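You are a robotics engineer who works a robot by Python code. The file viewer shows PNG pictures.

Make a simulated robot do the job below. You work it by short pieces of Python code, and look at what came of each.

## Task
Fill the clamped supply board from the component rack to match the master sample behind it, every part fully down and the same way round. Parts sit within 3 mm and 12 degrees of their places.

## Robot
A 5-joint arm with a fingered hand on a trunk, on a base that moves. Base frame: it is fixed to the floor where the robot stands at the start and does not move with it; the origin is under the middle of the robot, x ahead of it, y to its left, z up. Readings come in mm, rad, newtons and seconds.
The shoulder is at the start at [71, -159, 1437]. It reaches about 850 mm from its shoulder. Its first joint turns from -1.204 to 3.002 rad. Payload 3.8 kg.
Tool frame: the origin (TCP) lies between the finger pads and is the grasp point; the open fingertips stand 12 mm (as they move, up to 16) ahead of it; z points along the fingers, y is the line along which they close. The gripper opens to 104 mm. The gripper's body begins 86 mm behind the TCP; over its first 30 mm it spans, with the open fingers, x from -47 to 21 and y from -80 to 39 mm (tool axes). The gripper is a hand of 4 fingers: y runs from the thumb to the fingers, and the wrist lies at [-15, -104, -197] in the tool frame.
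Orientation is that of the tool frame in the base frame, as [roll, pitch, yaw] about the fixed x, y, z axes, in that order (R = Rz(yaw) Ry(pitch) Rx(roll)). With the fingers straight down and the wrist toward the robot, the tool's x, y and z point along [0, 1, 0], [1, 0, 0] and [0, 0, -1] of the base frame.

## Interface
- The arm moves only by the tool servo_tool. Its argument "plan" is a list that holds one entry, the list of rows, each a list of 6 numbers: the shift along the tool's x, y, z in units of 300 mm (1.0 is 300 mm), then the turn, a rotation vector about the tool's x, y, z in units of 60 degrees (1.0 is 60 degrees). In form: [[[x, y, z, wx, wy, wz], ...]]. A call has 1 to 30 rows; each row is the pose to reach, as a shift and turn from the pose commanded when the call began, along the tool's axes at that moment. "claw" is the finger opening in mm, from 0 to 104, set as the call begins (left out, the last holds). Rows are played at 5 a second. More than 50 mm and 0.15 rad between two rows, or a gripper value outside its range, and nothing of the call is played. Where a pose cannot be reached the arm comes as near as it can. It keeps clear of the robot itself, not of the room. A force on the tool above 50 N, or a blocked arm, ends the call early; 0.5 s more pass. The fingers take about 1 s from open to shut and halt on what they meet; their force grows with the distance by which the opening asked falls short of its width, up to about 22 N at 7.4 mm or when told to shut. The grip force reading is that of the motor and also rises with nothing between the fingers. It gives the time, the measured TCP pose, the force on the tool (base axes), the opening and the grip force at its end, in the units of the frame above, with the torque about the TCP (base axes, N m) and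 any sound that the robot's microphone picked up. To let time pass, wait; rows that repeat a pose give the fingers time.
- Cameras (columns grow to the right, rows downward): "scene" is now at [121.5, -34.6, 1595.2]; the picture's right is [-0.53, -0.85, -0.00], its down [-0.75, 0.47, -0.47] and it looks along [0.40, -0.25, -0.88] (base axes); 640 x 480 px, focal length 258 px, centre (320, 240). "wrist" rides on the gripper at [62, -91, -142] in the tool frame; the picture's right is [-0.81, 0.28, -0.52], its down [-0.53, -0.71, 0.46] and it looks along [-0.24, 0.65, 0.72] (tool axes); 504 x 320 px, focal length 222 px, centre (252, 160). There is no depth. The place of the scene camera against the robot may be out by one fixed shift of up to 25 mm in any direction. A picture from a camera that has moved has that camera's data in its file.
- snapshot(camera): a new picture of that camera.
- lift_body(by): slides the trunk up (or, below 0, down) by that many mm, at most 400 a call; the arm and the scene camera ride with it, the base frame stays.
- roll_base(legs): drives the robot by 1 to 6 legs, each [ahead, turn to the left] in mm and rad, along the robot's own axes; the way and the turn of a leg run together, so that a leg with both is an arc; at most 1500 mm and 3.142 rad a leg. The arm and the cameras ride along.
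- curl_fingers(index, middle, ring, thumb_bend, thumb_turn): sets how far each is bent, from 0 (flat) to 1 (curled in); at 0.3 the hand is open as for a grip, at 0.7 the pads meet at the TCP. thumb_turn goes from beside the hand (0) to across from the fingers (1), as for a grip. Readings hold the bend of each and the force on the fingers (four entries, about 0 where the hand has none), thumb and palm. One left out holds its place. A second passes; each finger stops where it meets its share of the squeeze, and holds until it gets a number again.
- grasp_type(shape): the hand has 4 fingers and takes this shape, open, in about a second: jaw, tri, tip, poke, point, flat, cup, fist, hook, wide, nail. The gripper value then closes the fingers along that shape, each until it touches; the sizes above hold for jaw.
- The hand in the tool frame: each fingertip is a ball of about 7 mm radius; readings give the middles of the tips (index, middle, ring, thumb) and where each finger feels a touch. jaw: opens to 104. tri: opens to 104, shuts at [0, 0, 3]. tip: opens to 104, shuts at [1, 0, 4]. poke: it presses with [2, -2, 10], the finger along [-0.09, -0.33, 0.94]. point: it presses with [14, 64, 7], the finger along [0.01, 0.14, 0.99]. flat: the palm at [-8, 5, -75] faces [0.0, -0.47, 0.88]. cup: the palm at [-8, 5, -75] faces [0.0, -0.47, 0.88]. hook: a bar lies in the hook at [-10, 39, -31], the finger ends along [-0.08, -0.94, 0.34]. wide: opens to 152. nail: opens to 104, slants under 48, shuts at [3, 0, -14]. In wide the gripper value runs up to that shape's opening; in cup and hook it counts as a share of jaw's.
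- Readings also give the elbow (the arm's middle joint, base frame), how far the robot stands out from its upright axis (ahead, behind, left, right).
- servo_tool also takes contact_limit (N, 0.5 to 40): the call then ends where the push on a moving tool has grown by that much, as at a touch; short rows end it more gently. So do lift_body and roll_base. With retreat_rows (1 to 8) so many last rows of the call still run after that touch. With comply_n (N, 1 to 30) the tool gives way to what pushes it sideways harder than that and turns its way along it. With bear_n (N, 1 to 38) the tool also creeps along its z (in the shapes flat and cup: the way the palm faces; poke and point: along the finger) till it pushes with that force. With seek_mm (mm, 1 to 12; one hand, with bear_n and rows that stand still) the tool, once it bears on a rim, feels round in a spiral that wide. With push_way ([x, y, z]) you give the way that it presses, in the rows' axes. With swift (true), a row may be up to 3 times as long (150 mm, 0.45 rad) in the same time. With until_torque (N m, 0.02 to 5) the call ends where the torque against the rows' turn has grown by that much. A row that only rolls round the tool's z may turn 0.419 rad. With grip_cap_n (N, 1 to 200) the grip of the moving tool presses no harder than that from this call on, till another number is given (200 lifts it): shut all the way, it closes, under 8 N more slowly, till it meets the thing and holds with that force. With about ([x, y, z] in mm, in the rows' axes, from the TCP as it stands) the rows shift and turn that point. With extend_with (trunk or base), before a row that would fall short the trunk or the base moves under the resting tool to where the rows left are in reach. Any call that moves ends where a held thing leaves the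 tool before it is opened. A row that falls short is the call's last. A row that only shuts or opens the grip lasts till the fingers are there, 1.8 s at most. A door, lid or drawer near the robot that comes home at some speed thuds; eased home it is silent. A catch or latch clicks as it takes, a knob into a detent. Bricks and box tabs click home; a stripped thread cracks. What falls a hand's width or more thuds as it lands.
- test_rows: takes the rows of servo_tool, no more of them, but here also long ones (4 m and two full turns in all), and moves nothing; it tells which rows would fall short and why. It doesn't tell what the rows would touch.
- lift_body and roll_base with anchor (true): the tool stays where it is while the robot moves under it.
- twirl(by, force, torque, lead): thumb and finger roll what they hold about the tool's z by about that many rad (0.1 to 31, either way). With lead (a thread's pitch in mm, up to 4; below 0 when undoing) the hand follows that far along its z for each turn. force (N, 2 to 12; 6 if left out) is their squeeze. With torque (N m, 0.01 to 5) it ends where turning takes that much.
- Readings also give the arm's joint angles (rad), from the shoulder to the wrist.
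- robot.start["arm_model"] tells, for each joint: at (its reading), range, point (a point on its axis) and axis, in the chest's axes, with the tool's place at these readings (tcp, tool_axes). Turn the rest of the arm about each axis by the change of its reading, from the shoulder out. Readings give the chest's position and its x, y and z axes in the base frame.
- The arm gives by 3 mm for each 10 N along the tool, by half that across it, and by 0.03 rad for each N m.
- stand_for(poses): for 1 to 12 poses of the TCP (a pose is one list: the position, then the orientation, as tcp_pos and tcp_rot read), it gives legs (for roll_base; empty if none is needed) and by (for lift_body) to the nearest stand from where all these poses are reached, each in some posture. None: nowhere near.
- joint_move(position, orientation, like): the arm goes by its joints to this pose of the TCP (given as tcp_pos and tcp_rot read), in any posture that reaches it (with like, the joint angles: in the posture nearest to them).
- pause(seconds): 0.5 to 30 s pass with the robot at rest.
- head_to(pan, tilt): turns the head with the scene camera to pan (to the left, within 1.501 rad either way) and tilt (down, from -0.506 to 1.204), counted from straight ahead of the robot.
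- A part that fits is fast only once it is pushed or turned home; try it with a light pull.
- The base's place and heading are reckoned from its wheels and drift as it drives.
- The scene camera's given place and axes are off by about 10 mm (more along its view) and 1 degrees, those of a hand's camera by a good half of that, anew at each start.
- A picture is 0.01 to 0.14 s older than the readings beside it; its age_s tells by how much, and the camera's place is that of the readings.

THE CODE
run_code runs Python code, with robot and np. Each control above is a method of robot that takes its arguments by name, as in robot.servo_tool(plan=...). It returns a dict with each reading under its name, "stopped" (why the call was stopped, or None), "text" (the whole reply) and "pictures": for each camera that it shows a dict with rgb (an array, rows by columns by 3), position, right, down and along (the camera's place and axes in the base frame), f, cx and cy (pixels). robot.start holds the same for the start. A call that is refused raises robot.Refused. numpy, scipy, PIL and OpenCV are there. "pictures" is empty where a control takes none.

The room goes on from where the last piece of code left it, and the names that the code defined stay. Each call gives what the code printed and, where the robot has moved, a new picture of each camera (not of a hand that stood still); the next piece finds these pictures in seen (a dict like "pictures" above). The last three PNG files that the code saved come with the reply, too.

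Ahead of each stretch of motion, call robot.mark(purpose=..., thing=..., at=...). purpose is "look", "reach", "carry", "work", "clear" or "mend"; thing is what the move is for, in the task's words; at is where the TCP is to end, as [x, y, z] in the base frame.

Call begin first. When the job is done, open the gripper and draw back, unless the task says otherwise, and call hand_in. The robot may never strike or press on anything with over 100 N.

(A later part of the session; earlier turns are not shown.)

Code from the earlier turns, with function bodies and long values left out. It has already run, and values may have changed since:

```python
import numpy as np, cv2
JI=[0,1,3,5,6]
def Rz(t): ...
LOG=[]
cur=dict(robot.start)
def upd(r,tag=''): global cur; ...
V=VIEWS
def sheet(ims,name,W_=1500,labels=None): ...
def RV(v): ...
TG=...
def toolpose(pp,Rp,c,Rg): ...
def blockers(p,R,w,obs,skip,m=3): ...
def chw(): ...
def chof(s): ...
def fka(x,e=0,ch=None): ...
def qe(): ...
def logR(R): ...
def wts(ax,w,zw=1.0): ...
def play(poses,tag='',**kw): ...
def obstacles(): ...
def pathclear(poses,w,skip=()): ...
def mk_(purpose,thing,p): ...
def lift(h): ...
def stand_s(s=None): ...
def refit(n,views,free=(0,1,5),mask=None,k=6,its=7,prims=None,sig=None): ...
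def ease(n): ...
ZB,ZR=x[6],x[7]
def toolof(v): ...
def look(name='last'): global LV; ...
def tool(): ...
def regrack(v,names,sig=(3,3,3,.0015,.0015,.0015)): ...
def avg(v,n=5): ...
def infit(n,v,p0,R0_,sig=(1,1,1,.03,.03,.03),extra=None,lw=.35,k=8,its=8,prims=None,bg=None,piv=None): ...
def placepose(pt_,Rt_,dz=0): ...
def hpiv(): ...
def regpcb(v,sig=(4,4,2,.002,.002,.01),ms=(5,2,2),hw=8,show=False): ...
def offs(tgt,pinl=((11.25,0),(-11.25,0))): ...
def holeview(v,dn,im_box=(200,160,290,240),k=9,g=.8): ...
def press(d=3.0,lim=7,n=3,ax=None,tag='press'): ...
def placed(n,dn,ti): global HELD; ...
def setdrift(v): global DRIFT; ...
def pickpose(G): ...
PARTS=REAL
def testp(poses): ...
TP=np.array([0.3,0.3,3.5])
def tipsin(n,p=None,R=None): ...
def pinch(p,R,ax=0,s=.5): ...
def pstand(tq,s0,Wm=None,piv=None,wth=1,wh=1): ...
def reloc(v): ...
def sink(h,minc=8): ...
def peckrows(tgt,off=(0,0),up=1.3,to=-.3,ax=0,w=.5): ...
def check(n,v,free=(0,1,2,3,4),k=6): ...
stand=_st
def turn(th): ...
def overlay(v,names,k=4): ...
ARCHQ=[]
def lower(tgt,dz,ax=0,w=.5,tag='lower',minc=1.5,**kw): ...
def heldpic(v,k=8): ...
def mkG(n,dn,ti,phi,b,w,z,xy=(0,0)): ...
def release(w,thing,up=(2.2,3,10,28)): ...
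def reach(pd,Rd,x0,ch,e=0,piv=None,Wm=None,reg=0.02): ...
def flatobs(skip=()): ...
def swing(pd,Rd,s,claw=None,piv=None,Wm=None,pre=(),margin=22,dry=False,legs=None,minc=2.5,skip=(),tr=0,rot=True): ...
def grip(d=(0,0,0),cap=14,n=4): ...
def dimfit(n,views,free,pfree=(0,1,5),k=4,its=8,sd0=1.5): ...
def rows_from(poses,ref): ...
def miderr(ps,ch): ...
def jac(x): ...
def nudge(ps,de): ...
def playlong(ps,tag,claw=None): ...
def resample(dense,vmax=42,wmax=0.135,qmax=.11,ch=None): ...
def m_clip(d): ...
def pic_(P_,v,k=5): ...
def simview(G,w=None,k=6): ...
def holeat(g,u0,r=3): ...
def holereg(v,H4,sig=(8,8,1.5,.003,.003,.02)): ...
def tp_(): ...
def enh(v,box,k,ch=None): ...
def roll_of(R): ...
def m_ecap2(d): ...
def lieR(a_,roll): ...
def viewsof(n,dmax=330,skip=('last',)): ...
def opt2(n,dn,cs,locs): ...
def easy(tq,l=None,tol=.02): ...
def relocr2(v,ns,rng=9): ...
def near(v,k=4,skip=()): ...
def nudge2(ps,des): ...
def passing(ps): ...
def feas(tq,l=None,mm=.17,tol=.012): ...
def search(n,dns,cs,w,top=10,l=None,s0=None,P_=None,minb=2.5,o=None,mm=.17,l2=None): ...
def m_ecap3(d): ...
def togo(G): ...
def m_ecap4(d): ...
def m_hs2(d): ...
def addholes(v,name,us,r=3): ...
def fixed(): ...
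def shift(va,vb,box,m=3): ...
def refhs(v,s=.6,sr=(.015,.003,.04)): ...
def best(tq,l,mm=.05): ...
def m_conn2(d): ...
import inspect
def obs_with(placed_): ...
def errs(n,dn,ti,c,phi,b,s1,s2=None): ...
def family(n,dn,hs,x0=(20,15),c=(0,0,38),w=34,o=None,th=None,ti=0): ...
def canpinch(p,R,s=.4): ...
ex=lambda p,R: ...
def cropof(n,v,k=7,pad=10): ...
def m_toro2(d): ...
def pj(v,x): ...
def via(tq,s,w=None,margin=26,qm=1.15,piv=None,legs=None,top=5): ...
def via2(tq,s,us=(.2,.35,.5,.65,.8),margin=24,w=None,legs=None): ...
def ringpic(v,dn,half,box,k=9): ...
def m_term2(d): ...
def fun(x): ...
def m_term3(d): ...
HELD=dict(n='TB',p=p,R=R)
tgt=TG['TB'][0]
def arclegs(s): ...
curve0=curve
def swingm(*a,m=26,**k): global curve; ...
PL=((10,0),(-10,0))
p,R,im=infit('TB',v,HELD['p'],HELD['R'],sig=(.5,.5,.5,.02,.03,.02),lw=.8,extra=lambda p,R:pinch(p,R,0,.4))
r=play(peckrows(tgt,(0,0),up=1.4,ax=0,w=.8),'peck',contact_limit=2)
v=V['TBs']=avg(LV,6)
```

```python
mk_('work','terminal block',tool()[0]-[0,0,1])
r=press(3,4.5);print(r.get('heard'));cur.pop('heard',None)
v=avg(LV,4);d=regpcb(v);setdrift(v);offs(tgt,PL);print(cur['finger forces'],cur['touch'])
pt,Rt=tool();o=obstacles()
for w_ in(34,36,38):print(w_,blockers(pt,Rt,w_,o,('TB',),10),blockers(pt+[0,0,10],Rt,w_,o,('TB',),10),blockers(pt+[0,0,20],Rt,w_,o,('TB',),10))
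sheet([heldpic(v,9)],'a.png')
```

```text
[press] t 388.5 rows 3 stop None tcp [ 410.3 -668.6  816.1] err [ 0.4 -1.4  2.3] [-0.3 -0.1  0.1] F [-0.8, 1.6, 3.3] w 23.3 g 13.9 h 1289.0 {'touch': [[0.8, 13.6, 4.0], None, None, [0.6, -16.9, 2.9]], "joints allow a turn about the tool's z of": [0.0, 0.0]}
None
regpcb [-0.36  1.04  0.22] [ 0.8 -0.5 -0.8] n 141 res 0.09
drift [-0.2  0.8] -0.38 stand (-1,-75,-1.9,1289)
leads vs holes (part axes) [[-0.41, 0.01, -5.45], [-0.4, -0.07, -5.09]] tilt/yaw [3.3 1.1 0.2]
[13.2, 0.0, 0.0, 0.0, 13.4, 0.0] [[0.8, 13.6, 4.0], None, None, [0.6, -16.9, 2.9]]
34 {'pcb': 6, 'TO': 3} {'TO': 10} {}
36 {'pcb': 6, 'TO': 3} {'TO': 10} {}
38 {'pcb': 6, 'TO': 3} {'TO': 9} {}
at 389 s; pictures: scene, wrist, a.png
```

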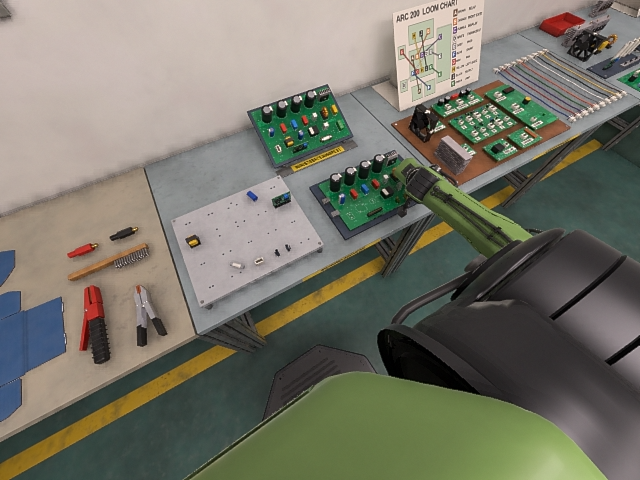

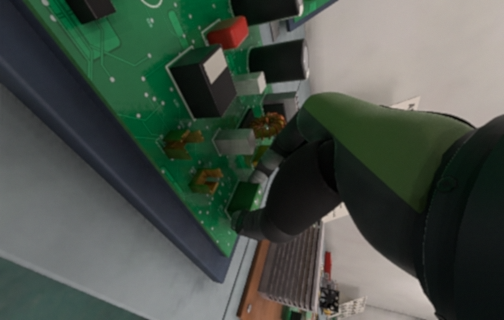

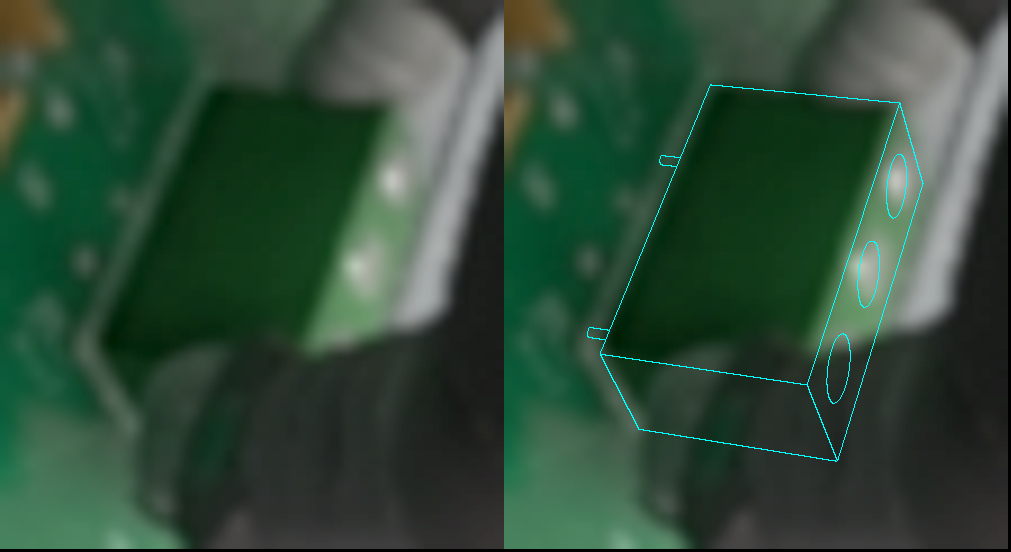

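```python
placed('TB','TB',0)
release(38,'terminal block',up=(1.5,2.5,10,26))
v=V['TBc']=avg(LV,6);regpcb(v);ims=check('TB',v);setdrift(v);print(qe())
sheet(ims+overlay(v,['TB','TO','FY'],6),'a.png')
L1=stand()[:2].copy();o=obstacles()
print(viewsof('E2'))
for b in (-48,-50,-53,-56):
    G=mkG('E2','EB',0,90,b,16.4,24,(1.2,0));tp=pickpose(G);tq=toolpose(*TG['EB'][0],G['c'],G['Rg'])
    print('E2',b,blockers(*tp,26,o,('E2',),8),blockers(*tq,22,o,('E2',),8),best(tp,L1),best(tq,L1))
```

```text
[release] t 389.8 rows 4 stop None tcp [ 410.  -666.3  841.3] err [ 0.1  1.2 -1. ] [ 0.1  0.2 -0.1] F [-0.7, 0.6, -0.3] w 38.0 g 0.0 h 1287.3 {"joints allow a turn about the tool's z of": [0.0, 0.0]}
regpcb [ 0.73 -0.42 -0.11] [ 0.1 -1.3 -0.1] n 161 res 0.08
TB refit [-0.09  0.27  0.3  -1.74 -0.14] sd [0.12 0.19 0.14 0.4  0.26] rms 5.8
drift [ 0.1 -0.1] -0.36 stand (-1,-78,-1.9,1287)
(array([-0.19,  0.87,  1.59, -0.86,  0.2 ]), 0.0004146145222734942)
[(182, 'CDd'), (183, 'CDg'), (211, 'HSd'), (211, 'HSg'), (214, 'RLd'), (214, 'RLg'), (223, 'CDh'), (232, 'HSd0'), (243, 'CCg'), (245, 'CCd'), (250, 'r2'), (251, 'HSl'), (254, 'FBd'), (255, 'FBd2'), (256, 'FBg'), (262, 'RLl'), (266, 'HSh'), (275, 'CCh'), (275, 'FBh'), (277, 'RLh'), (291, 'r3'), (324, 'r1'), (329, 'TOh')]
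E2 -48 {'rack': 2} {'FB': 3} 0.10  57,1270 0.21  27,1365
E2 -50 {'rack': 2} {'FB': 3} 0.12  56,1280 0.19  28,1360
E2 -53 {'rack': 2} {'socket': 6, 'FB': 3} 0.14  54,1295 0.20  30,1360
E2 -56 {'rack': 2} {'socket': 4, 'FB': 2} 0.19  53,1315 0.19  32,1355
at 390 s; pictures: scene, wrist, a.png
```

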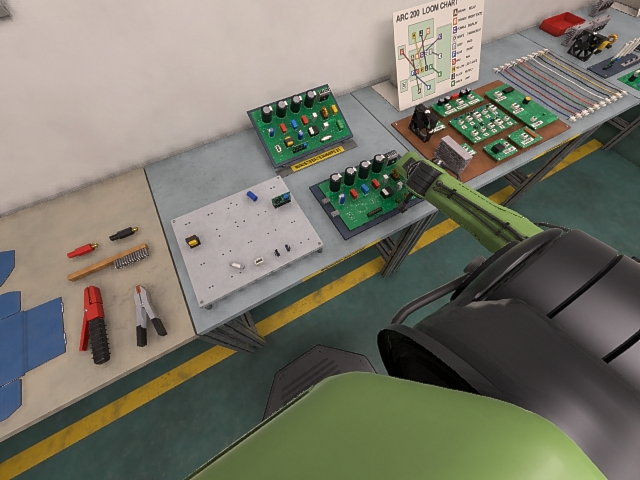

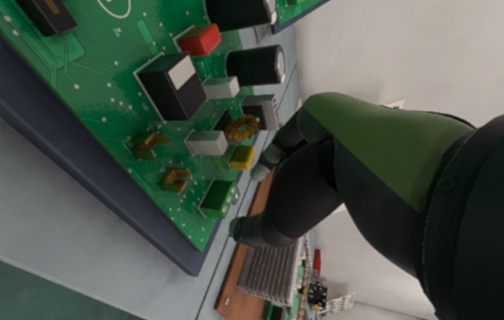

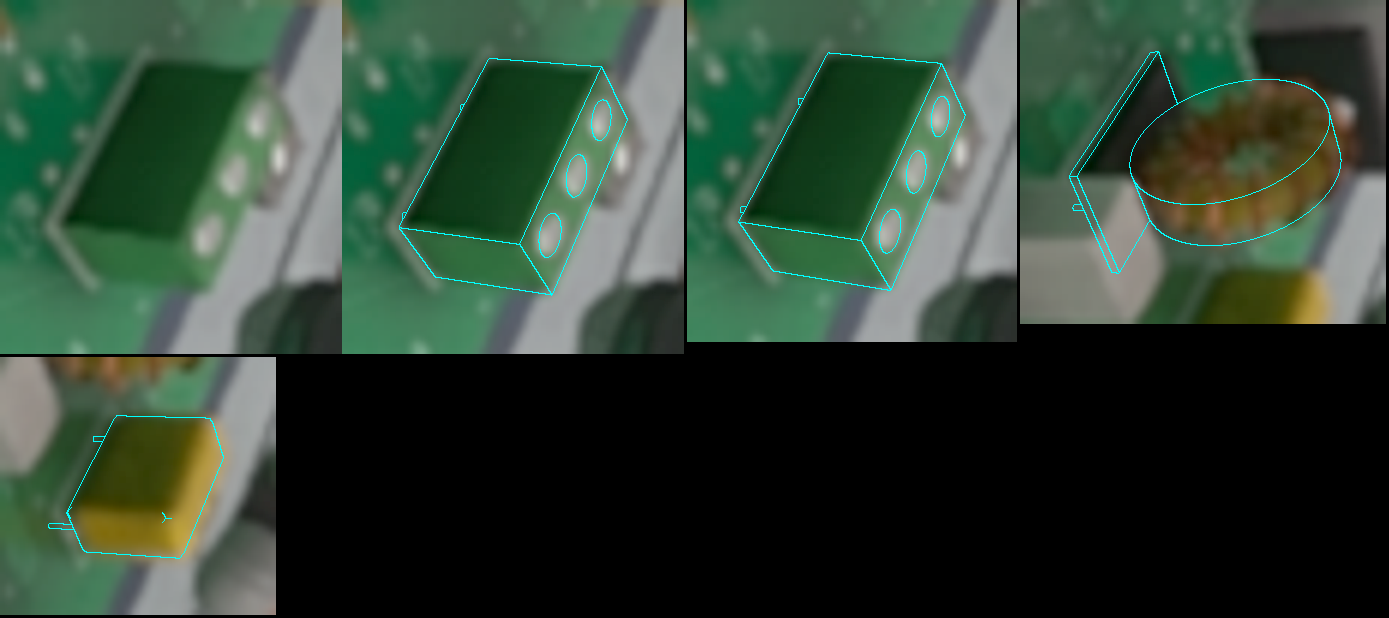

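```python
P_=PARTS['E2'];print(P_['p'],P_['R'],P_['d'])
p,R,ims=refit('E2',[V[k] for k in('CDd','CDh','CCg','HSd','r2')],free=range(6),k=4,sig=[2,2,.3,.3,.05,.1]);print(p,R)
sheet(ims,'a.png')
for b in (-52,-55):
    G=mkG('E2','EB',0,90,b,16.4,24,(1.2,0));tp=pickpose(G);tq=toolpose(*TG['EB'][0],G['c'],G['Rg'])
    for t in(tp,(tq[0]+[0,0,2],tq[1])):
        B=feas(t,L1,mm=.05);print(b,[(round(B[0][i]),int(B[1][i]),B[2][i].round(2).tolist()) for i in np.argsort(-B[3])[:12:3]])
print(tp[1],tq[1])
```

```text
[ 617.98 -229.05  834.4 ] [[-0.    0.23  0.97]
 [ 0.   -0.97  0.23]
 [ 1.    0.    0.  ]] [ 8.25 30.8   6.    7.5   7.5 ]
E2 refit [-0.47  0.23  0.36 -4.21 -2.53 -0.21] sd [0.07 0.05 0.11 0.68 0.35 0.16] rms 4.2
[ 617.51 -228.82  834.67] [[-0.04  0.23  0.97]
 [ 0.07 -0.97  0.23]
 [ 1.    0.08  0.03]]
-52 [(55, 1295, [0.57, 0.8, 0.43, -1.83, 1.33]), (53, 1275, [0.54, 0.79, 0.58, -1.95, 1.32])]
-52 [(29, 1360, [0.27, 0.63, 0.55, -1.81, -2.73]), (31, 1370, [0.3, 0.64, 0.42, -1.72, -2.72])]
-55 [(53, 1305, [0.54, 0.77, 0.52, -1.84, 1.38]), (55, 1320, [0.57, 0.78, 0.38, -1.74, 1.39])]
-55 [(31, 1355, [0.24, 0.65, 0.54, -1.82, -2.69]), (30, 1345, [0.21, 0.65, 0.64, -1.88, -2.69]), (29, 1335, [0.19, 0.66, 0.73, -1.94, -2.7])]
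[[ 0.8   0.23 -0.56]
 [ 0.19 -0.97 -0.13]
 [-0.57  0.   -0.82]] [[-0.05 -1.   -0.07]
 [-0.57  0.09 -0.82]
 [ 0.82  0.   -0.57]]
at 390 s; pictures: a.png
```

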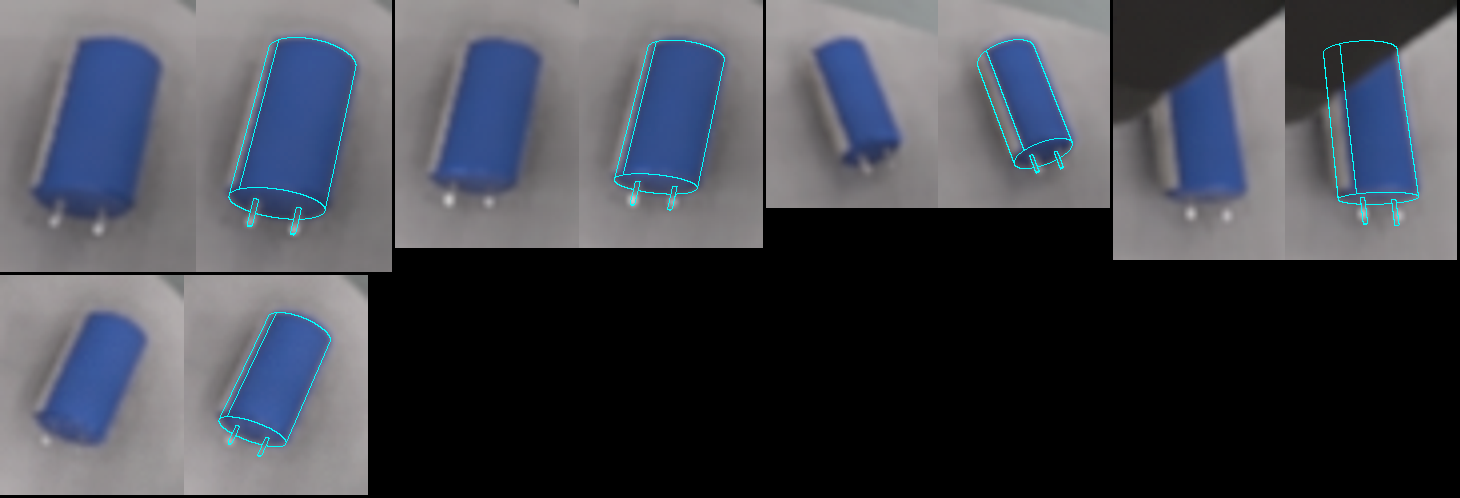

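```python
a_=np.arctan2(R[1,2],R[0,2]);print(np.degrees(a_))
Rn=np.stack([[0,0,1],[np.sin(a_),-np.cos(a_),0],[np.cos(a_),np.sin(a_),0]],1);roll=np.radians(-3)
c_=p+R@[0,0,15];c_[2]=ZR+8.3;PARTS['E2'].update(R=Rn@Rz(roll),p=c_-Rn[:,2]*15);print(PARTS['E2']['R'],PARTS['E2']['p'])
def lygrasp(n,dn,b,z,up,phi=90):
    """pinch level with the rack whatever the part's roll"""
    P_=PARTS[n];u=P_['R'].T@[0,0,1];ro=np.arctan2(u[1],u[0]);G=mkG(n,dn,0,phi+np.degrees(ro),b,16.4,z,(up*np.cos(ro),up*np.sin(ro)));return G
for b in(-54,-55,-56,-57):
    G=lygrasp('E2','EB',b,24,1.4);tp=pickpose(G);tq=toolpose(*TG['EB'][0],G['c'],G['Rg']);print(b,tp[1][:,1],blockers(*tq,22,o,('E2',),8),best(tp,L1),best(tq,L1))
G=lygrasp('E2','EB',-55.5,24,1.4);tp=pickpose(G);s1=pstand(tp,(53,1310));tq=toolpose(*TG['EB'][0],G['c'],G['Rg']);s2=pstand(tq,(31,1352))
for tr in(45,60,75):swing(tp[0],tp[1],s1,claw=27,tr=tr,dry=True)
```

```text
13.22058852046522
[[-0.01  0.23  0.97]
 [ 0.05 -0.97  0.23]
 [ 1.    0.05  0.  ]] [ 617.51 -228.82  834.4 ]
-54 [ 0.23 -0.97 -0.  ] {'socket': 6, 'FB': 3} 0.17  54,1305 0.22  31,1365
-55 [ 0.23 -0.97 -0.  ] {'socket': 5, 'FB': 3} 0.18  53,1310 0.24  32,1365
-56 [ 0.23 -0.97 -0.  ] {'socket': 4, 'FB': 3} 0.20  53,1315 0.21  33,1365
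-57 [ 0.23 -0.97 -0.  ] {'socket': 4, 'FB': 3} 0.18  52,1315 0.22  33,1360
stand (-1,-78,52.9,1311) [ 0.54  0.76  0.5  -1.82  1.39] [-0.  0. -0.]
stand (-1,-78,31.0,1352) [ 0.17  0.65  0.66 -1.85 -2.69] [-0.  0. -0.]
swing raise 0 q [ 0.54  0.76  0.5  -1.82  1.39] sweep {'CA': (23.8, 22), 'CB': (24.6, 22), 'E2': (30.8, 37)} path {'bench2': (25.6, 39), 'TB': (63.1, 14), 'table': (65.2, 34)} rows 19
swing raise 0 q [ 0.54  0.76  0.5  -1.82  1.39] sweep {'CA': (38.8, 22), 'CB': (39.4, 22), 'KD': (39.6, 30)} path {'bench2': (26.2, 36), 'TB': (75.0, 17), 'table': (79.6, 35)} rows 19
swing raise 0 q [ 0.54  0.76  0.5  -1.82  1.39] sweep {'KD': (49.8, 30), 'CA': (53.8, 22), 'CB': (54.4, 22)} path {'bench2': (32.6, 35), 'TB': (88.0, 19), 'table': (94.6, 35)} rows 19
at 390 s; pictures: none, as the robot has not moved
```

```python
mk_('reach','blue capacitor',tp[0])
swingm(tp[0],tp[1],s1,claw=27,tr=60,m=35)
v=V['E2h0']=avg(LV,4);print(near(v));relocr2(v,near(v))
sheet(overlay(v,['E2','KD'],6),'a.png');pt,Rt=tool();print(pt-tp[0],np.degrees(logR(Rt@tp[1].T)),qe())
```

```text
swing raise 0 q [ 0.54  0.76  0.5  -1.82  1.39] sweep {'CA': (38.8, 22), 'CB': (39.4, 22), 'KD': (39.6, 30)} path {'bench2': (34.8, 27), 'TO': (89.4, 0), 'TB': (90.9, 3)} rows 19
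lift 83.6 None stand (-1,-77,-1.9,1370) tcp [ 409.9 -667.1  924.5]
nudge ['0/5', '-5/4', '0/4', '-10/7']
[swing] t 395.5 rows 19 stop None tcp [ 252.9 -686.7  899.2] err [0.8 0.5 0.5] [ 0.2 -0.3 -0.2] F [1.1, -0.1, 0.0] w 26.6 g 0.1 h 1369.8 {"joints allow a turn about the tool's z of": [0.0, 0.0]}
turn 54.8 None stand (-1,-77,51.9,1375) wanted 52.9
['E2']
coarse 4.9 [0.5 0.5] 0.0
drift [-1.1  0.8] 0.57 stand (-1,-76,51.9,1375)
reg [ 0.31  0.22 -1.05] [-4.09  1.87 -2.12] rms 6.6 {'h2b': [-0.3, 0.1], 'h3a': [0.1, -0.1], 'h4a': [-0.1, -0.0], 'h4b': [0.0, -0.0], 'h9c': [0.2, 0.0], 'hAa': [-0.1, -0.1], 'hAb': [-0.1, 0.1], 'hAc': [0.0, 0.0]}
drift [-0.5  2.6] 0.45 stand (-0,-74,51.8,1375)
[ -0.65 -10.03  59.2 ] [-0.2  -0.04 -0.73] (array([ 0.58,  0.75,  0.43, -1.77,  1.39]), -0.03314244677378981)
at 399 s; pictures: scene, wrist, a.png
```

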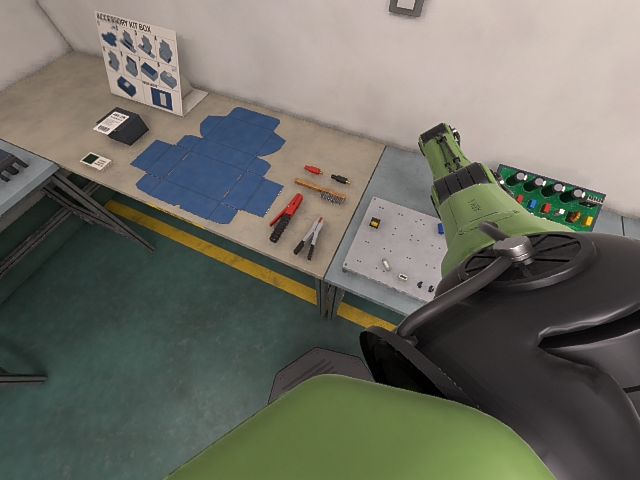

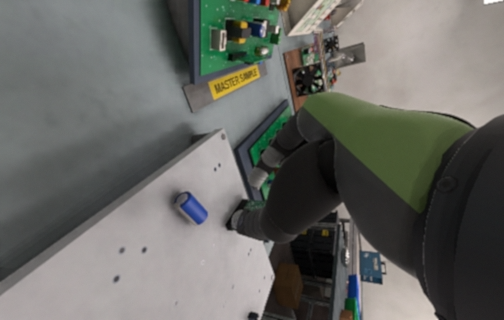

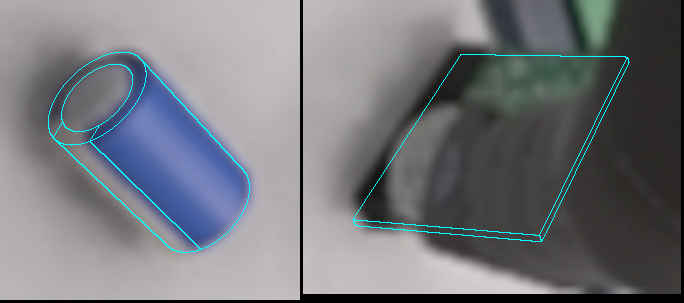

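```python
def jointcheck():
    q=np.array(cur['joint angles'])[JI];p,R=fka(q,0,chw());pt,Rt=tool();print(q,'fk-tool',(p-pt).round(1),np.degrees(logR(R@Rt.T)).round(1),cur['chest position'],cur['trunk travel left (down, up)'],qe())
jointcheck();print([(k[0] if isinstance(k,tuple) else k) for k in LOG[-3:]][:1] if 0 else type(LOG[-1]))
for l in LOG[-6:]:
    r=l[1] if isinstance(l,tuple) else l;print(l[0] if isinstance(l,tuple) else '',r['chest position'],r['trunk travel left (down, up)'],r['joint angles'],r['tcp_pos'])
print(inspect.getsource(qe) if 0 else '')
```

```text
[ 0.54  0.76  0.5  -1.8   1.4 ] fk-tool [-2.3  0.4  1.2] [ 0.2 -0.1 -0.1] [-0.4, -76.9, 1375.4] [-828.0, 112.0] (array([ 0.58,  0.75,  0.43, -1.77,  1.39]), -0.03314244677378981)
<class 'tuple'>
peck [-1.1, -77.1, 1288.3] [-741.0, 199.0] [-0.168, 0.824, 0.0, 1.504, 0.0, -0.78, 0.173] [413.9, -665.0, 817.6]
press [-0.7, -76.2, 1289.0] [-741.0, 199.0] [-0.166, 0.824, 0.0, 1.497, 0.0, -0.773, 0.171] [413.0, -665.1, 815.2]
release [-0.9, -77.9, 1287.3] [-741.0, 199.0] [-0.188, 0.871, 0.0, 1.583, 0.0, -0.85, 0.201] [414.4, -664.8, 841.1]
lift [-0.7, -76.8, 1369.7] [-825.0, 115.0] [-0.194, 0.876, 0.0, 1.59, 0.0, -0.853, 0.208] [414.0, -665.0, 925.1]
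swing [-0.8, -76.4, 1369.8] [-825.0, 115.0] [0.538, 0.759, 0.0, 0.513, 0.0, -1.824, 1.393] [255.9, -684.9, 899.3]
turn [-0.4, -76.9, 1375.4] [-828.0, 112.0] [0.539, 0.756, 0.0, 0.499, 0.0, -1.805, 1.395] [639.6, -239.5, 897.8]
at 399 s; pictures: none, as the robot has not moved
```

```python
p,R,ims=refit('E2',[v,V['CDd'],V['r2']],free=(0,1,5),k=5);print(p-PARTS['E2']['p']);PARTS['E2'].update(p=p,R=R)
def post(tq,h,Wm=None,piv=None,e=0):
    s_=stand();s_[3]=h;c,Rc=chof(s_);x0=np.array(cur['joint angles'])[JI];x_,p_,R_=reach(*tq,x0,(c,Rc),e,piv,Wm);return x_,p_,R_
for b in(-54,-55.5,-57):
  G=lygrasp('E2','EB',b,24,1.4);tp=pickpose(G)
  for h in(1300,1305,1310,1315):
    x_,p_,R_=post(tp,h,wts(tp[1][:,1],.3));print(b,h,x_,np.degrees(tp[1].T@logR(R_@tp[1].T)).round(1))
```

```text
E2 refit [ 0.18  0.02 -0.19] sd [0.05 0.05 0.15] rms 4.8
[0.18 0.03 0.  ]
-54 1300 [ 0.53  0.76  0.57 -1.87  1.38] [ 0.   1.1 -0.1]
-54 1305 [ 0.53  0.76  0.56 -1.85  1.39] [ 0.1  1.6 -0.1]
-54 1310 [ 0.53  0.75  0.54 -1.83  1.4 ] [ 0.1  2.1 -0.1]
-54 1315 [ 0.54  0.75  0.53 -1.81  1.4 ] [ 0.1  2.6 -0.1]
-55.5 1300 [ 0.53  0.76  0.57 -1.87  1.38] [-0.  -0.3  0. ]
-55.5 1305 [ 0.53  0.76  0.56 -1.85  1.39] [ 0.   0.2 -0. ]
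-55.5 1310 [ 0.53  0.75  0.55 -1.83  1.4 ] [ 0.   0.6 -0. ]
-55.5 1315 [ 0.53  0.75  0.53 -1.81  1.41] [ 0.   1.1 -0.1]
-57 1300 [ 0.53  0.76  0.57 -1.87  1.38] [-0.1 -1.7  0.1]
-57 1305 [ 0.53  0.76  0.56 -1.85  1.39] [-0.1 -1.3  0.1]
-57 1310 [ 0.53  0.75  0.55 -1.84  1.4 ] [-0.  -0.8  0. ]
-57 1315 [ 0.53  0.75  0.54 -1.82  1.41] [-0.  -0.3  0. ]
at 399 s; pictures: none, as the robot has not moved
```

```python
G=lygrasp('E2','EB',-55.5,24,1.4);tp=pickpose(G)
def jline(pd,Rd,n,piv=None,Wm=None):
    """short move planned on the joint readings (safe near the straight arm)"""
    q=np.array(cur['joint angles'])[JI];ch=chw();pf,Rf=fka(q,0,ch);pt,Rt=tool();dR=Rt@Rf.T;pv=TP if piv is None else piv;off=(pt+Rt@pv)-(pf+Rf@pv);out=[];x=q
    for u in (np.arange(1,n+1)/n if np.isscalar(n) else n):
        R=RV(logR(Rd@Rt.T)*u)@Rt;t=(pt+Rt@pv)*(1-u)+(pd+Rd@pv)*u-off;R_=dR.T@R;x,p,R2=reach(t-R_@pv,R_,x,ch,0,pv,Wm,reg=.5);R3=dR@R2;out.append((p+R2@pv+off-R3@pv,R3))
    print('jline q',x.round(2),'left',np.degrees(Rd.T@logR(out[-1][1]@Rd.T)).round(1));return out
ps=jline(tp[0]+[0,0,66],tp[1],ease(3),Wm=wts(tp[1][:,1],.3));print(testp(ps))
play(ps,'shift');jointcheck();print(togo(G))
sink(stand()[3]-(tool()[0][2]-tp[0][2])+17,minc=1.5)
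v=V['E2h']=avg(LV,6);regrack(v,['E2'],sig=(3,3,1.5,.002,.002,.006));setdrift(v);tipsin('E2');print(togo(G));jointcheck()
sheet(overlay(v,['E2'],9),'a.png')
```

```text
jline q [ 0.53  0.75  0.55 -1.85  1.39] left [-0.  -0.2  0. ]
None
[shift] t 399.5 rows 3 stop None tcp [ 641.6 -222.1  905. ] err [-1.1  0.5  0.2] [ 0.1 -0.4 -0.1] F [-0.2, -0.1, 0.1] w 26.6 g 0.0 h 1375.4 {"joints allow a turn about the tool's z of": [0.0, 0.0]}
[ 0.53  0.75  0.55 -1.85  1.4 ] fk-tool [-1.5  0.2 -0. ] [0.  0.1 0.1] [-0.6, -77.3, 1375.4] [-828.0, 112.0] (array([ 0.55,  0.75,  0.53, -1.84,  1.4 ]), -0.009525925858426359)
[  0.78  -0.32 -66.01]
sink -49 {'E2': (11.4, 11), 'rack': (19.3, 11), 'table': (55.4, 11)}
lift -49.2 None stand (-0,-75,51.8,1327) tcp [ 641.7 -222.2  857.4]
reg [ 1.48 -1.13 -0.01] [ 3.93 -0.15 -1.56] rms 7.8 code16:15: RuntimeWarning: invalid value encountered in scalar divide
  u,w=(a*xx[m]).sum()/a.sum(),(a*yy[m]).sum()/a.sum()
numpy/_core/fromnumeric.py:3860: RuntimeWarning: Mean of empty slice.
  return _methods._mean(a, axis=axis, dtype=dtype,
numpy/_core/_methods.py:144: RuntimeWarning: invalid value encountered in divide
  ret = ret.dtype.type(ret / rcount)
{'h2a': [0.1, -0.0], 'h2b': [-0.2, 0.3], 'h3a': [-0.2, 0.1], 'h4a': [-0.1, 0.1], 'hAa': [-0.1, -0.4], 'hAb': [-0.1, 0.2], 'hAc': [0.0, 0.3]}
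drift [0.1 3.2] 0.37 stand (0,-74,51.7,1327)
tips in part [[18.2, 22.1, 23.6], [20.7, -18.4, 24.7]] above rack [np.float64(27.7), np.float64(28.0)] [0.0, 0.0, 0.0, 0.0, 0.0, 0.0]
[ -0.6    0.36 -17.86]
[ 0.53  0.75  0.55 -1.85  1.4 ] fk-tool [-2.2  0.4 -0.5] [-0.2  0.  -0.1] [-0.1, -77.6, 1326.6] [-778.0, 162.0] (array([ 0.55,  0.75,  0.53, -1.84,  1.39]), -0.005888368678155757)
at 401 s; pictures: scene, wrist, a.png
```

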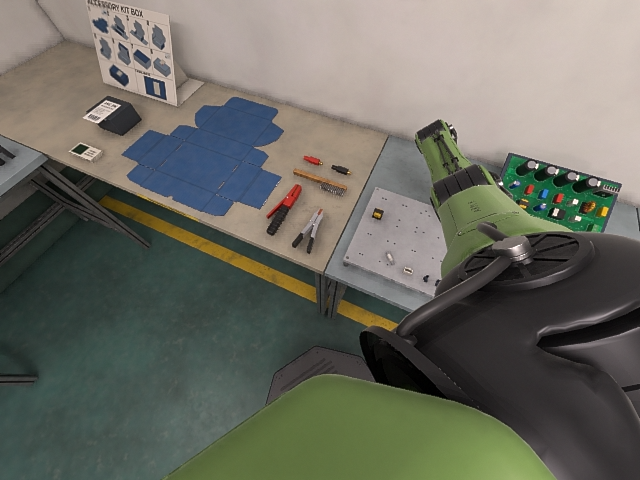

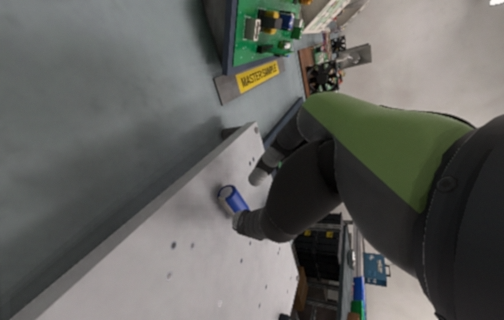

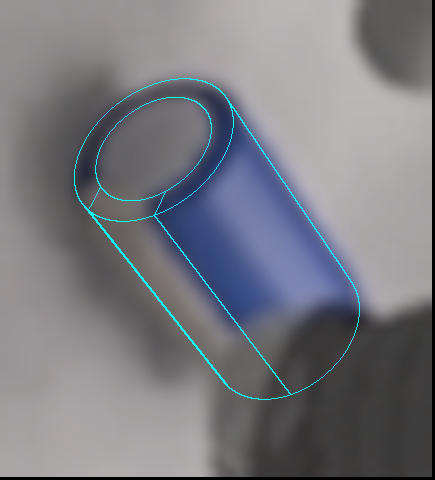

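```python
def liftc(by,lim=2.5):
    r=upd(robot.lift_body(by=float(by),contact_limit=lim),'lift');look();print('lift',round(by,1),r['stopped'],stand_s(),tool()[0].round(1),r['contact_force'],r['finger forces'],r.get('touch'),r.get('heard'));return r
liftc(-17.6)
v=V['E2d']=avg(LV,6);regrack(v,['E2'],sig=(2,2,1,.002,.002,.004));setdrift(v);tipsin('E2');print(togo(G));jointcheck()
p,R,ims=refit('E2',[v,V['E2h'],V['E2h0']],free=(0,1,5),k=5);print(p-PARTS['E2']['p'])
sheet(ims,'a.png')
```

```text
lift -17.6 None (1,-75,51.7,1308) [ 642.2 -222.6  838.8] [-0.3, 0.6, 0.3] [0.0, 0.1, 0.1, 0.0, 0.0, 0.1] None None
reg [ 0.61 -1.2  -1.37] [2.79 4.76 0.25] rms 12.2 {'h2a': [0.2, -0.5], 'h2b': [-0.0, -0.0], 'h3a': [0.0, -0.2], 'h3b': [-0.4, 1.2], 'hAa': [-0.1, 0.5], 'hAc': [-0.1, -0.6]}
drift [-0.5  2. ] 0.43 stand (0,-76,51.8,1308)
tips in part [[-1.1, 21.6, 22.9], [1.4, -18.8, 24.0]] above rack [np.float64(8.4), np.float64(8.7)] [0.0, 0.1, 0.1, 0.0, 0.0, 0.1]
[-0.06  1.09  1.46]
[ 0.53  0.75  0.55 -1.85  1.4 ] fk-tool [-1.4 -0.   1. ] [-0.2 -0.3 -0. ] [0.1, -77.9, 1308.4] [-761.0, 179.0] (array([ 0.56,  0.75,  0.51, -1.83,  1.39]), -0.01584082152522113)
E2 refit [-0.26  0.01  0.16] sd [0.05 0.06 0.17] rms 6.1
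[-0.26  0.    0.  ]
at 402 s; pictures: scene, wrist, a.png
```

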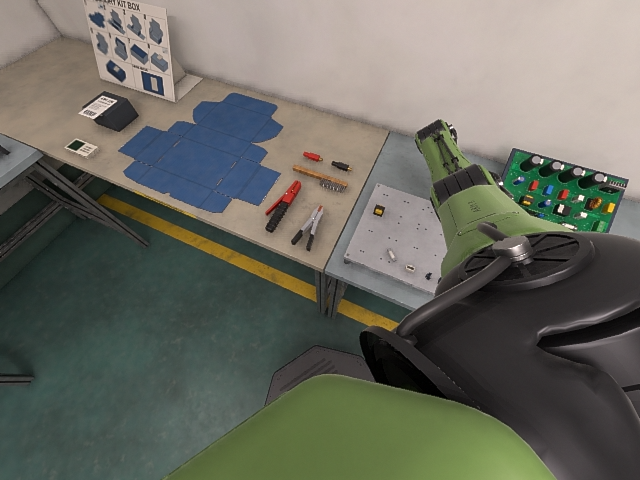

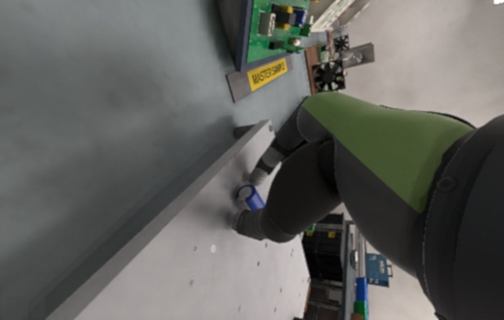

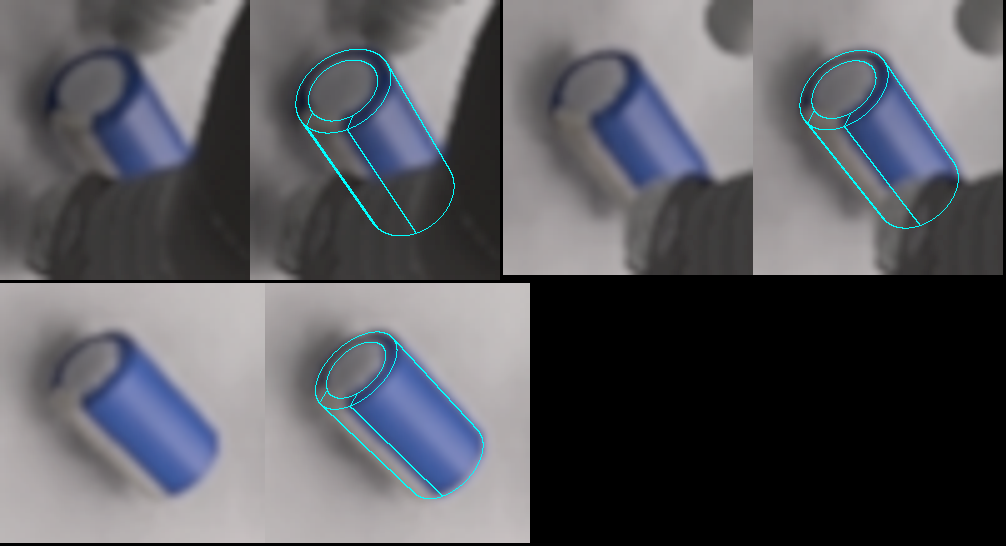

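```python
PARTS['E2'].update(p=p,R=R)
pt,Rt=tool();ps=jline(pt+[0,.5,.2],Rt,[.7,1,1,1,1,1],Wm=wts(Rt[:,1],.15));r=play(ps,'close',claw=0,grip_cap_n=14);print(cur['finger forces'],cur['fingertips'][0],cur['fingertips'][3])
v=V['E2g']=avg(LV,8);regrack(v,[],sig=(1,1,.7,.002,.002,.003));setdrift(v);tipsin('E2')
P_=PARTS['E2'];pt,Rt=toolof(v)
def ex(p,R):
    X=(np.array([[0,0,2],[0,0,29]])@R.T+p)@Rt.T+pt;return np.r_[(X[:,2]-ZR-8.3)/.5,(X[0,2]-X[1,2])/.25,canpinch(p,R)]
p,R,im=infit('E2',v,Rt.T@(P_['p']-pt),Rt.T@P_['R'],sig=(2,2,2,.1,.1,.1),extra=ex,lw=1,k=10);print(ex(p,R));HELD=dict(n='E2',p=p,R=R);print(tp_(),(Rt@R).round(2));sheet([im],'a.png')
```

```text
jline q [ 0.53  0.75  0.55 -1.85  1.4 ] left [ 0.  0. -0.]
[close] t 404.6 rows 6 stop None tcp [ 641.2 -222.   838.3] err [-1.3  1.1  0.5] [-0.2 -0.2  0. ] F [1.3, 0.2, 1.5] w 11.0 g 14.0 h 1308.5 {'mean force': [0.34, -0.28, 0.74], 'touch': [[1.4, 8.6, 5.0], None, None, [0.0, -9.0, 2.6]], "joints allow a turn about the tool's z of": [0.0, 0.0]}
[13.7, 0.0, 0.0, 0.1, 12.8, 0.1] [-0.6, 13.3, 4.7] [-0.7, -13.7, 2.6]
reg [ 0.72 -0.87 -0.95] [-1.68  1.34 -1.7 ] rms 104.4 {'h2a': [0.0, -0.4], 'h2b': [-0.1, 0.0], 'h3a': [0.1, 0.1], 'h3b': [-0.3, 1.2], 'h9c': [0.3, -0.4], 'hAa': [-0.3, 0.8], 'hAc': [0.2, -0.6]}
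drift [-0.7  1.3] 0.38 stand (-0,-77,51.7,1308)
tips in part [[-1.0, 14.1, 21.6], [2.2, -12.7, 22.9]] above rack [np.float64(8.1), np.float64(9.8)] [13.7, 0.0, 0.0, 0.1, 12.8, 0.1]
E2 infit [-0.57  0.06  0.89 -6.72  0.1   3.93] sd [0.16 0.21 0.3  1.38 0.44 1.22] rms 6.7
[-0.82 -0.8  -0.03  1.75]
[array([-2.5, 14. , 22.5]), array([  4.3, -12.2,  24. ])] [[-0.04  0.23  0.97]
 [ 0.18 -0.95  0.24]
 [ 0.98  0.19  0.  ]]
at 405 s; pictures: scene, wrist, a.png
```

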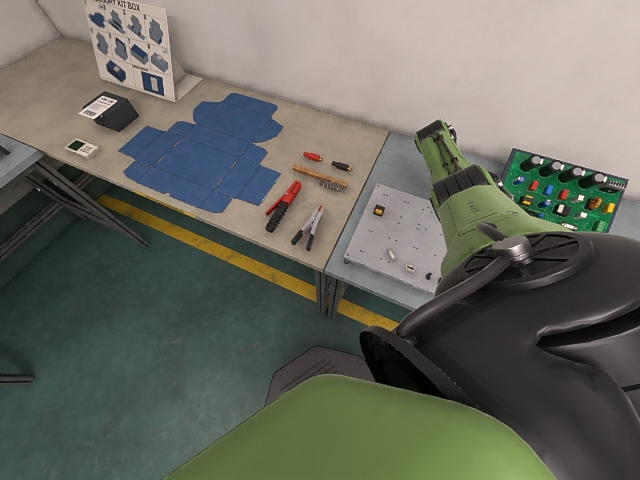

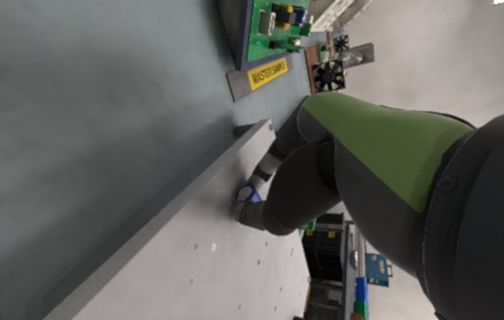

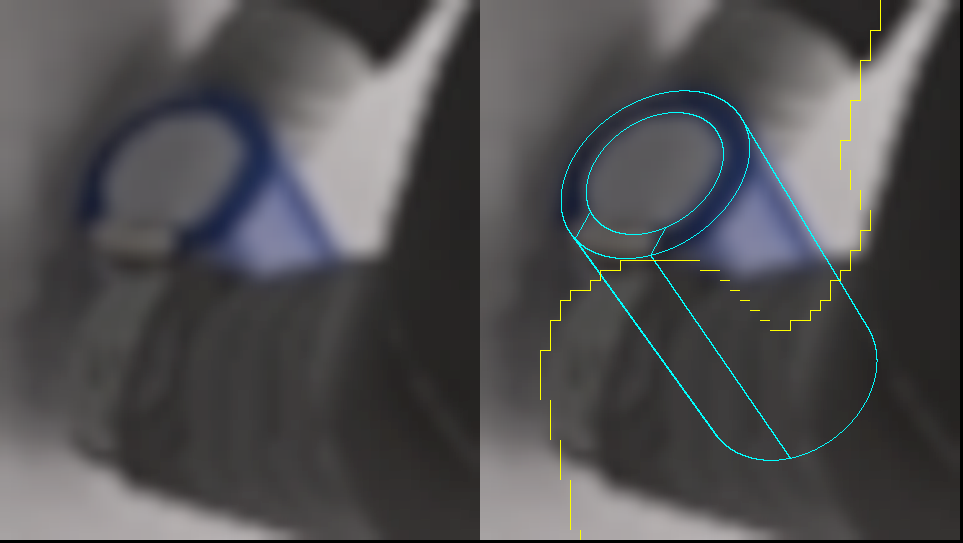

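```python
tgt=TG['EB'][0];tq=placepose(*tgt,2);L1=stand()[:2].copy();B=feas(tq,L1,mm=.05);print([(round(B[0][i]),int(B[1][i]),B[2][i].round(2).tolist(),round(B[3][i],2)) for i in np.argsort(-B[3])[:12:2]])
o=obstacles();print(blockers(*placepose(*tgt,0),17,o,('E2',),10),blockers(*placepose(*tgt,0),23,o,('E2',),10),tq[1])
s2=pstand(tq,(B[0][B[3].argmax()],B[1][B[3].argmax()]),piv=hpiv())
for tr in(45,70,95):swingm(tq[0],tq[1],s2,piv=hpiv(),tr=tr,dry=True,m=35)
print(np.array(ARCHQ)[::6]);ch=chw();print([fka(x,0,ch)[0].round() for x in ARCHQ[::6]])
```

```text
[(35, 1390, [0.08, 0.63, 0.61, -1.67, -2.67], np.float64(0.31)), (36, 1395, [0.09, 0.63, 0.55, -1.63, -2.67], np.float64(0.25)), (32, 1365, [0.03, 0.64, 0.83, -1.82, -2.69], np.float64(0.18)), (30, 1345, [0.01, 0.65, 0.95, -1.91, -2.71], np.float64(0.09)), (30, 1340, [-0.0, 0.66, 0.98, -1.93, -2.71], np.float64(0.07))]
{'socket': 4, 'FB': 6} {'socket': 4, 'FB': 5} [[ 0.04 -0.99  0.09]
 [-0.57 -0.1  -0.82]
 [ 0.82 -0.02 -0.57]]
stand (-0,-77,34.9,1391) [ 0.08  0.63  0.6  -1.67 -2.67] [-0.  0. -0.]
swing raise 30 q [ 0.1   0.65  0.63 -1.8  -2.68] sweep {'CA': (28.2, 15), 'E1': (41.5, 18), 'KD': (41.9, 0)} path {'KD': (34.9, 44), 'CA': (60.9, 57), 'rack': (64.6, 57)} rows 36
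swing raise 0 q [ 0.1   0.62  0.57 -1.66 -2.67] sweep {'CA': (24.7, 15), 'E1': (36.4, 18), 'KD': (43.4, 0)} path {'KD': (35.3, 43), 'CA': (58.4, 57), 'rack': (62.0, 57)} rows 37
swing raise 0 q [ 0.1   0.62  0.57 -1.66 -2.67] sweep {'CA': (45.8, 15), 'E1': (61.3, 18), 'CB': (62.3, 24)} path {'KD': (43.8, 44), 'CA': (71.8, 57), 'rack': (79.4, 50)} rows 37
[[ 0.56  0.74  0.51 -1.83  1.4 ]
 [ 0.52  0.74  0.53 -1.79  0.98]
 [ 0.47  0.73  0.54 -1.76  0.57]
 [ 0.43  0.71  0.55 -1.73  0.16]
 [ 0.39  0.69  0.56 -1.7  -0.26]
 [ 0.34  0.67  0.57 -1.69 -0.67]
 [ 0.29  0.65  0.57 -1.68 -1.09]
 [ 0.24  0.63  0.57 -1.67 -1.5 ]
 [ 0.19  0.62  0.57 -1.67 -1.91]
 [ 0.14  0.62  0.57 -1.67 -2.33]]
[array([ 640., -219.,  836.]), array([ 624., -232.,  832.]), array([ 608., -245.,  828.]), array([ 593., -260.,  823.]), array([ 582., -276.,  817.]), array([ 573., -293.,  809.]), array([ 567., -311.,  798.]), array([ 561., -328.,  785.]), array([ 555., -346.,  770.]), array([ 548., -362.,  754.])]
at 405 s; pictures: none, as the robot has not moved
```

```python
x0,e=qe();x0=np.array(cur['joint angles'])[JI];s0=stand()
for h in(1410,1420,1435,1450):
    sw=[]
    for u in np.linspace(0,1,30):su=s0+(s2-s0)*u;su[3]=h;sw.append(fka(x0,0,chof(su)))
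    xg=np.array([0.08,0.63,0.6,-1.67,-2.67]);d=curve0(x0,xg,chof(su),0,16,m=30);print(h,pathclear(sw,16),pathclear(d,16),d[-1][0].round(),np.array(ARCHQ).min(0),np.array(ARCHQ).max(0))
```

```text
1410 {'KD': (65.3, 15), 'CA': (86.7, 29), 'master': (100.5, 13)} {'pcb': (17.0, 59), 'RL': (24.0, 59), 'FB': (24.1, 59)} [ 433. -525.  848.] [ 0.08  0.63  0.56 -1.85 -2.67] [ 0.53  0.75  0.6  -1.67  1.4 ]
1420 {'KD': (74.7, 15), 'CA': (96.2, 29), 'master': (109.0, 13)} {'RL': (26.8, 59), 'pcb': (27.0, 59), 'FB': (27.5, 59)} [ 433. -525.  858.] [ 0.08  0.63  0.56 -1.85 -2.67] [ 0.53  0.75  0.6  -1.67  1.4 ]
1435 {'KD': (89.1, 15), 'CA': (110.5, 29), 'master': (121.6, 13)} {'E1': (35.1, 44), 'FB': (35.5, 57), 'RL': (36.1, 59)} [ 433. -525.  873.] [ 0.08  0.63  0.56 -1.85 -2.67] [ 0.53  0.75  0.6  -1.67  1.4 ]
1450 {'KD': (103.6, 15), 'CA': (124.9, 29), 'master': (134.3, 13)} {'FB': (47.0, 59), 'RL': (48.4, 59), 'E1': (49.6, 45)} [ 433. -525.  888.] [ 0.08  0.63  0.56 -1.85 -2.67] [ 0.53  0.75  0.6  -1.67  1.4 ]
at 405 s; pictures: none, as the robot has not moved
```

```python
mk_('carry','blue capacitor',placepose(*tgt,0)[0])
lift(1428)
v=V['E2l']=avg(LV,6);print(cur['finger forces'],cur['fingertips'][0],cur['fingertips'][3],shift(V['E2g'],v,(236,184,262,203),3))
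assert cur['finger forces'][0]>8
turn(np.radians(34.6))
v=V['E2t']=avg(LV,6);d=reloc(v)
sheet([heldpic(V['E2l'],9),heldpic(v,9)],'a.png')
```

```text
lift 119.5 None stand (1,-76,51.7,1428) tcp [ 641.1 -222.7  957.2]
[13.0, 0.0, 0.1, 0.0, 13.0, 0.0] [-0.6, 13.3, 4.7] [-0.7, -13.7, 2.6] (array([-0.01,  0.07]), 0.88)
turn -17.1 None stand (-1,-77,34.0,1427) wanted 34.6
regpcb: too few 0
at 408 s; pictures: scene, wrist, a.png
```

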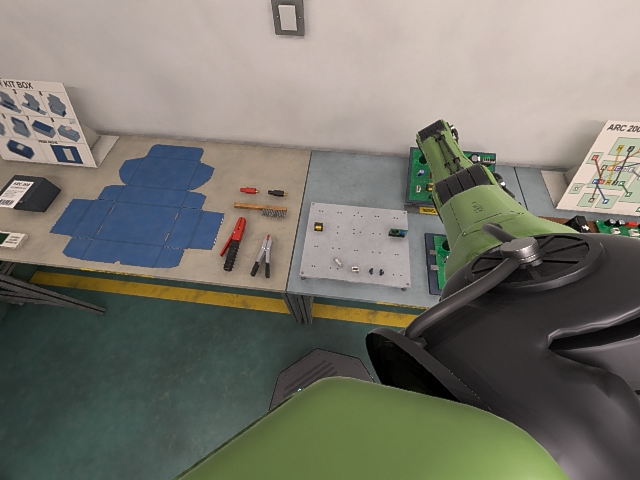

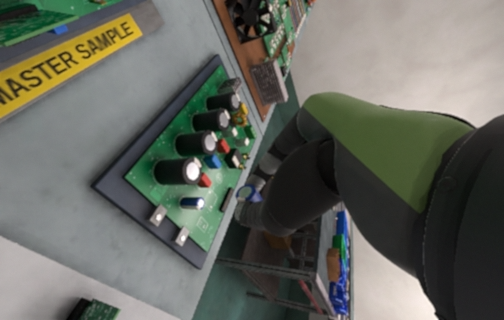

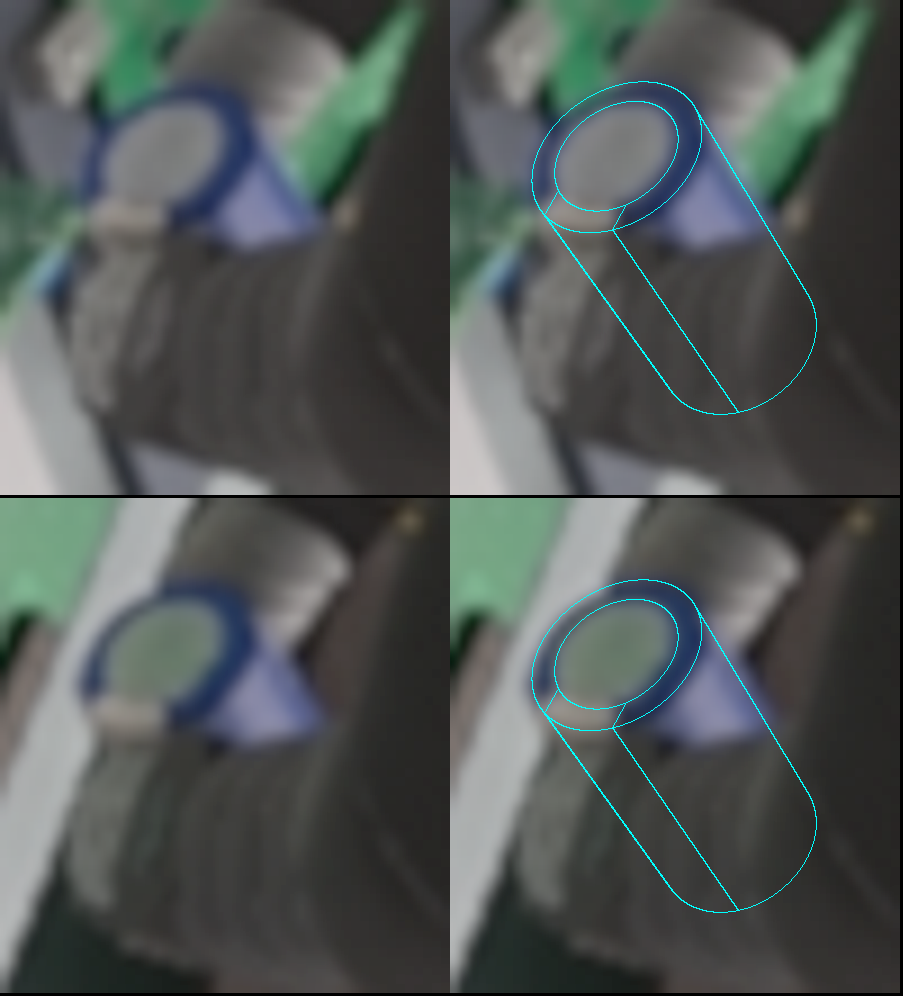

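```python
jointcheck();s2=pstand(placepose(*tgt,2),(np.degrees(stand()[2]),1385),piv=hpiv(),wth=300)
tq=placepose(*tgt,2);swingm(tq[0],tq[1],s2,piv=hpiv(),rot=False,dry=True,m=30);print(np.array(ARCHQ)[::8])
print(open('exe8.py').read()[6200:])
```

```text
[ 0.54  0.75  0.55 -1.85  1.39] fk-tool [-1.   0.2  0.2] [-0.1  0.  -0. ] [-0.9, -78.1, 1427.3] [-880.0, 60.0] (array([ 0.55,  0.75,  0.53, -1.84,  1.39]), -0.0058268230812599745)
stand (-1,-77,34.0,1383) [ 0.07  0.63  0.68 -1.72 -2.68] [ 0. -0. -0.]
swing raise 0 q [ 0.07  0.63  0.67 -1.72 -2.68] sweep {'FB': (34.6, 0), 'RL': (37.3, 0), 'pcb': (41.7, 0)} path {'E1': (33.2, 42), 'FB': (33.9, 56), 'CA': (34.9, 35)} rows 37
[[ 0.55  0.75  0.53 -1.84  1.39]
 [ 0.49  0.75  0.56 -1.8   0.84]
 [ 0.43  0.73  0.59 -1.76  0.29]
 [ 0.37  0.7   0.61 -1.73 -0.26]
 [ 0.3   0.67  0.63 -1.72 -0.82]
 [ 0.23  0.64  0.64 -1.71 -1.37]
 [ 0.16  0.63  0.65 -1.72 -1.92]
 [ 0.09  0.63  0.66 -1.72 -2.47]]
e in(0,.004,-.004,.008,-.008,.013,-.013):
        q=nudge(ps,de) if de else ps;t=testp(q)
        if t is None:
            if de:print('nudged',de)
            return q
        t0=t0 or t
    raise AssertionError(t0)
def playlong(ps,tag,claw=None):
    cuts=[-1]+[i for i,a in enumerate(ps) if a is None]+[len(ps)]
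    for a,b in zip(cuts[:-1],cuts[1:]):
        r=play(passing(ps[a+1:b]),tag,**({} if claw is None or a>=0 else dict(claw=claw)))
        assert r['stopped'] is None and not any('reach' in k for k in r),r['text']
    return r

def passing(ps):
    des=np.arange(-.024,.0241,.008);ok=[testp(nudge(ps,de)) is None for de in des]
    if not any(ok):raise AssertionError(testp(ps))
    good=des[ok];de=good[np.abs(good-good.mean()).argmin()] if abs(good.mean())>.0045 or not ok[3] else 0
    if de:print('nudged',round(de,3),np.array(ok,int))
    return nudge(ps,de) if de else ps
at 408 s; pictures: none, as the robot has not moved
```

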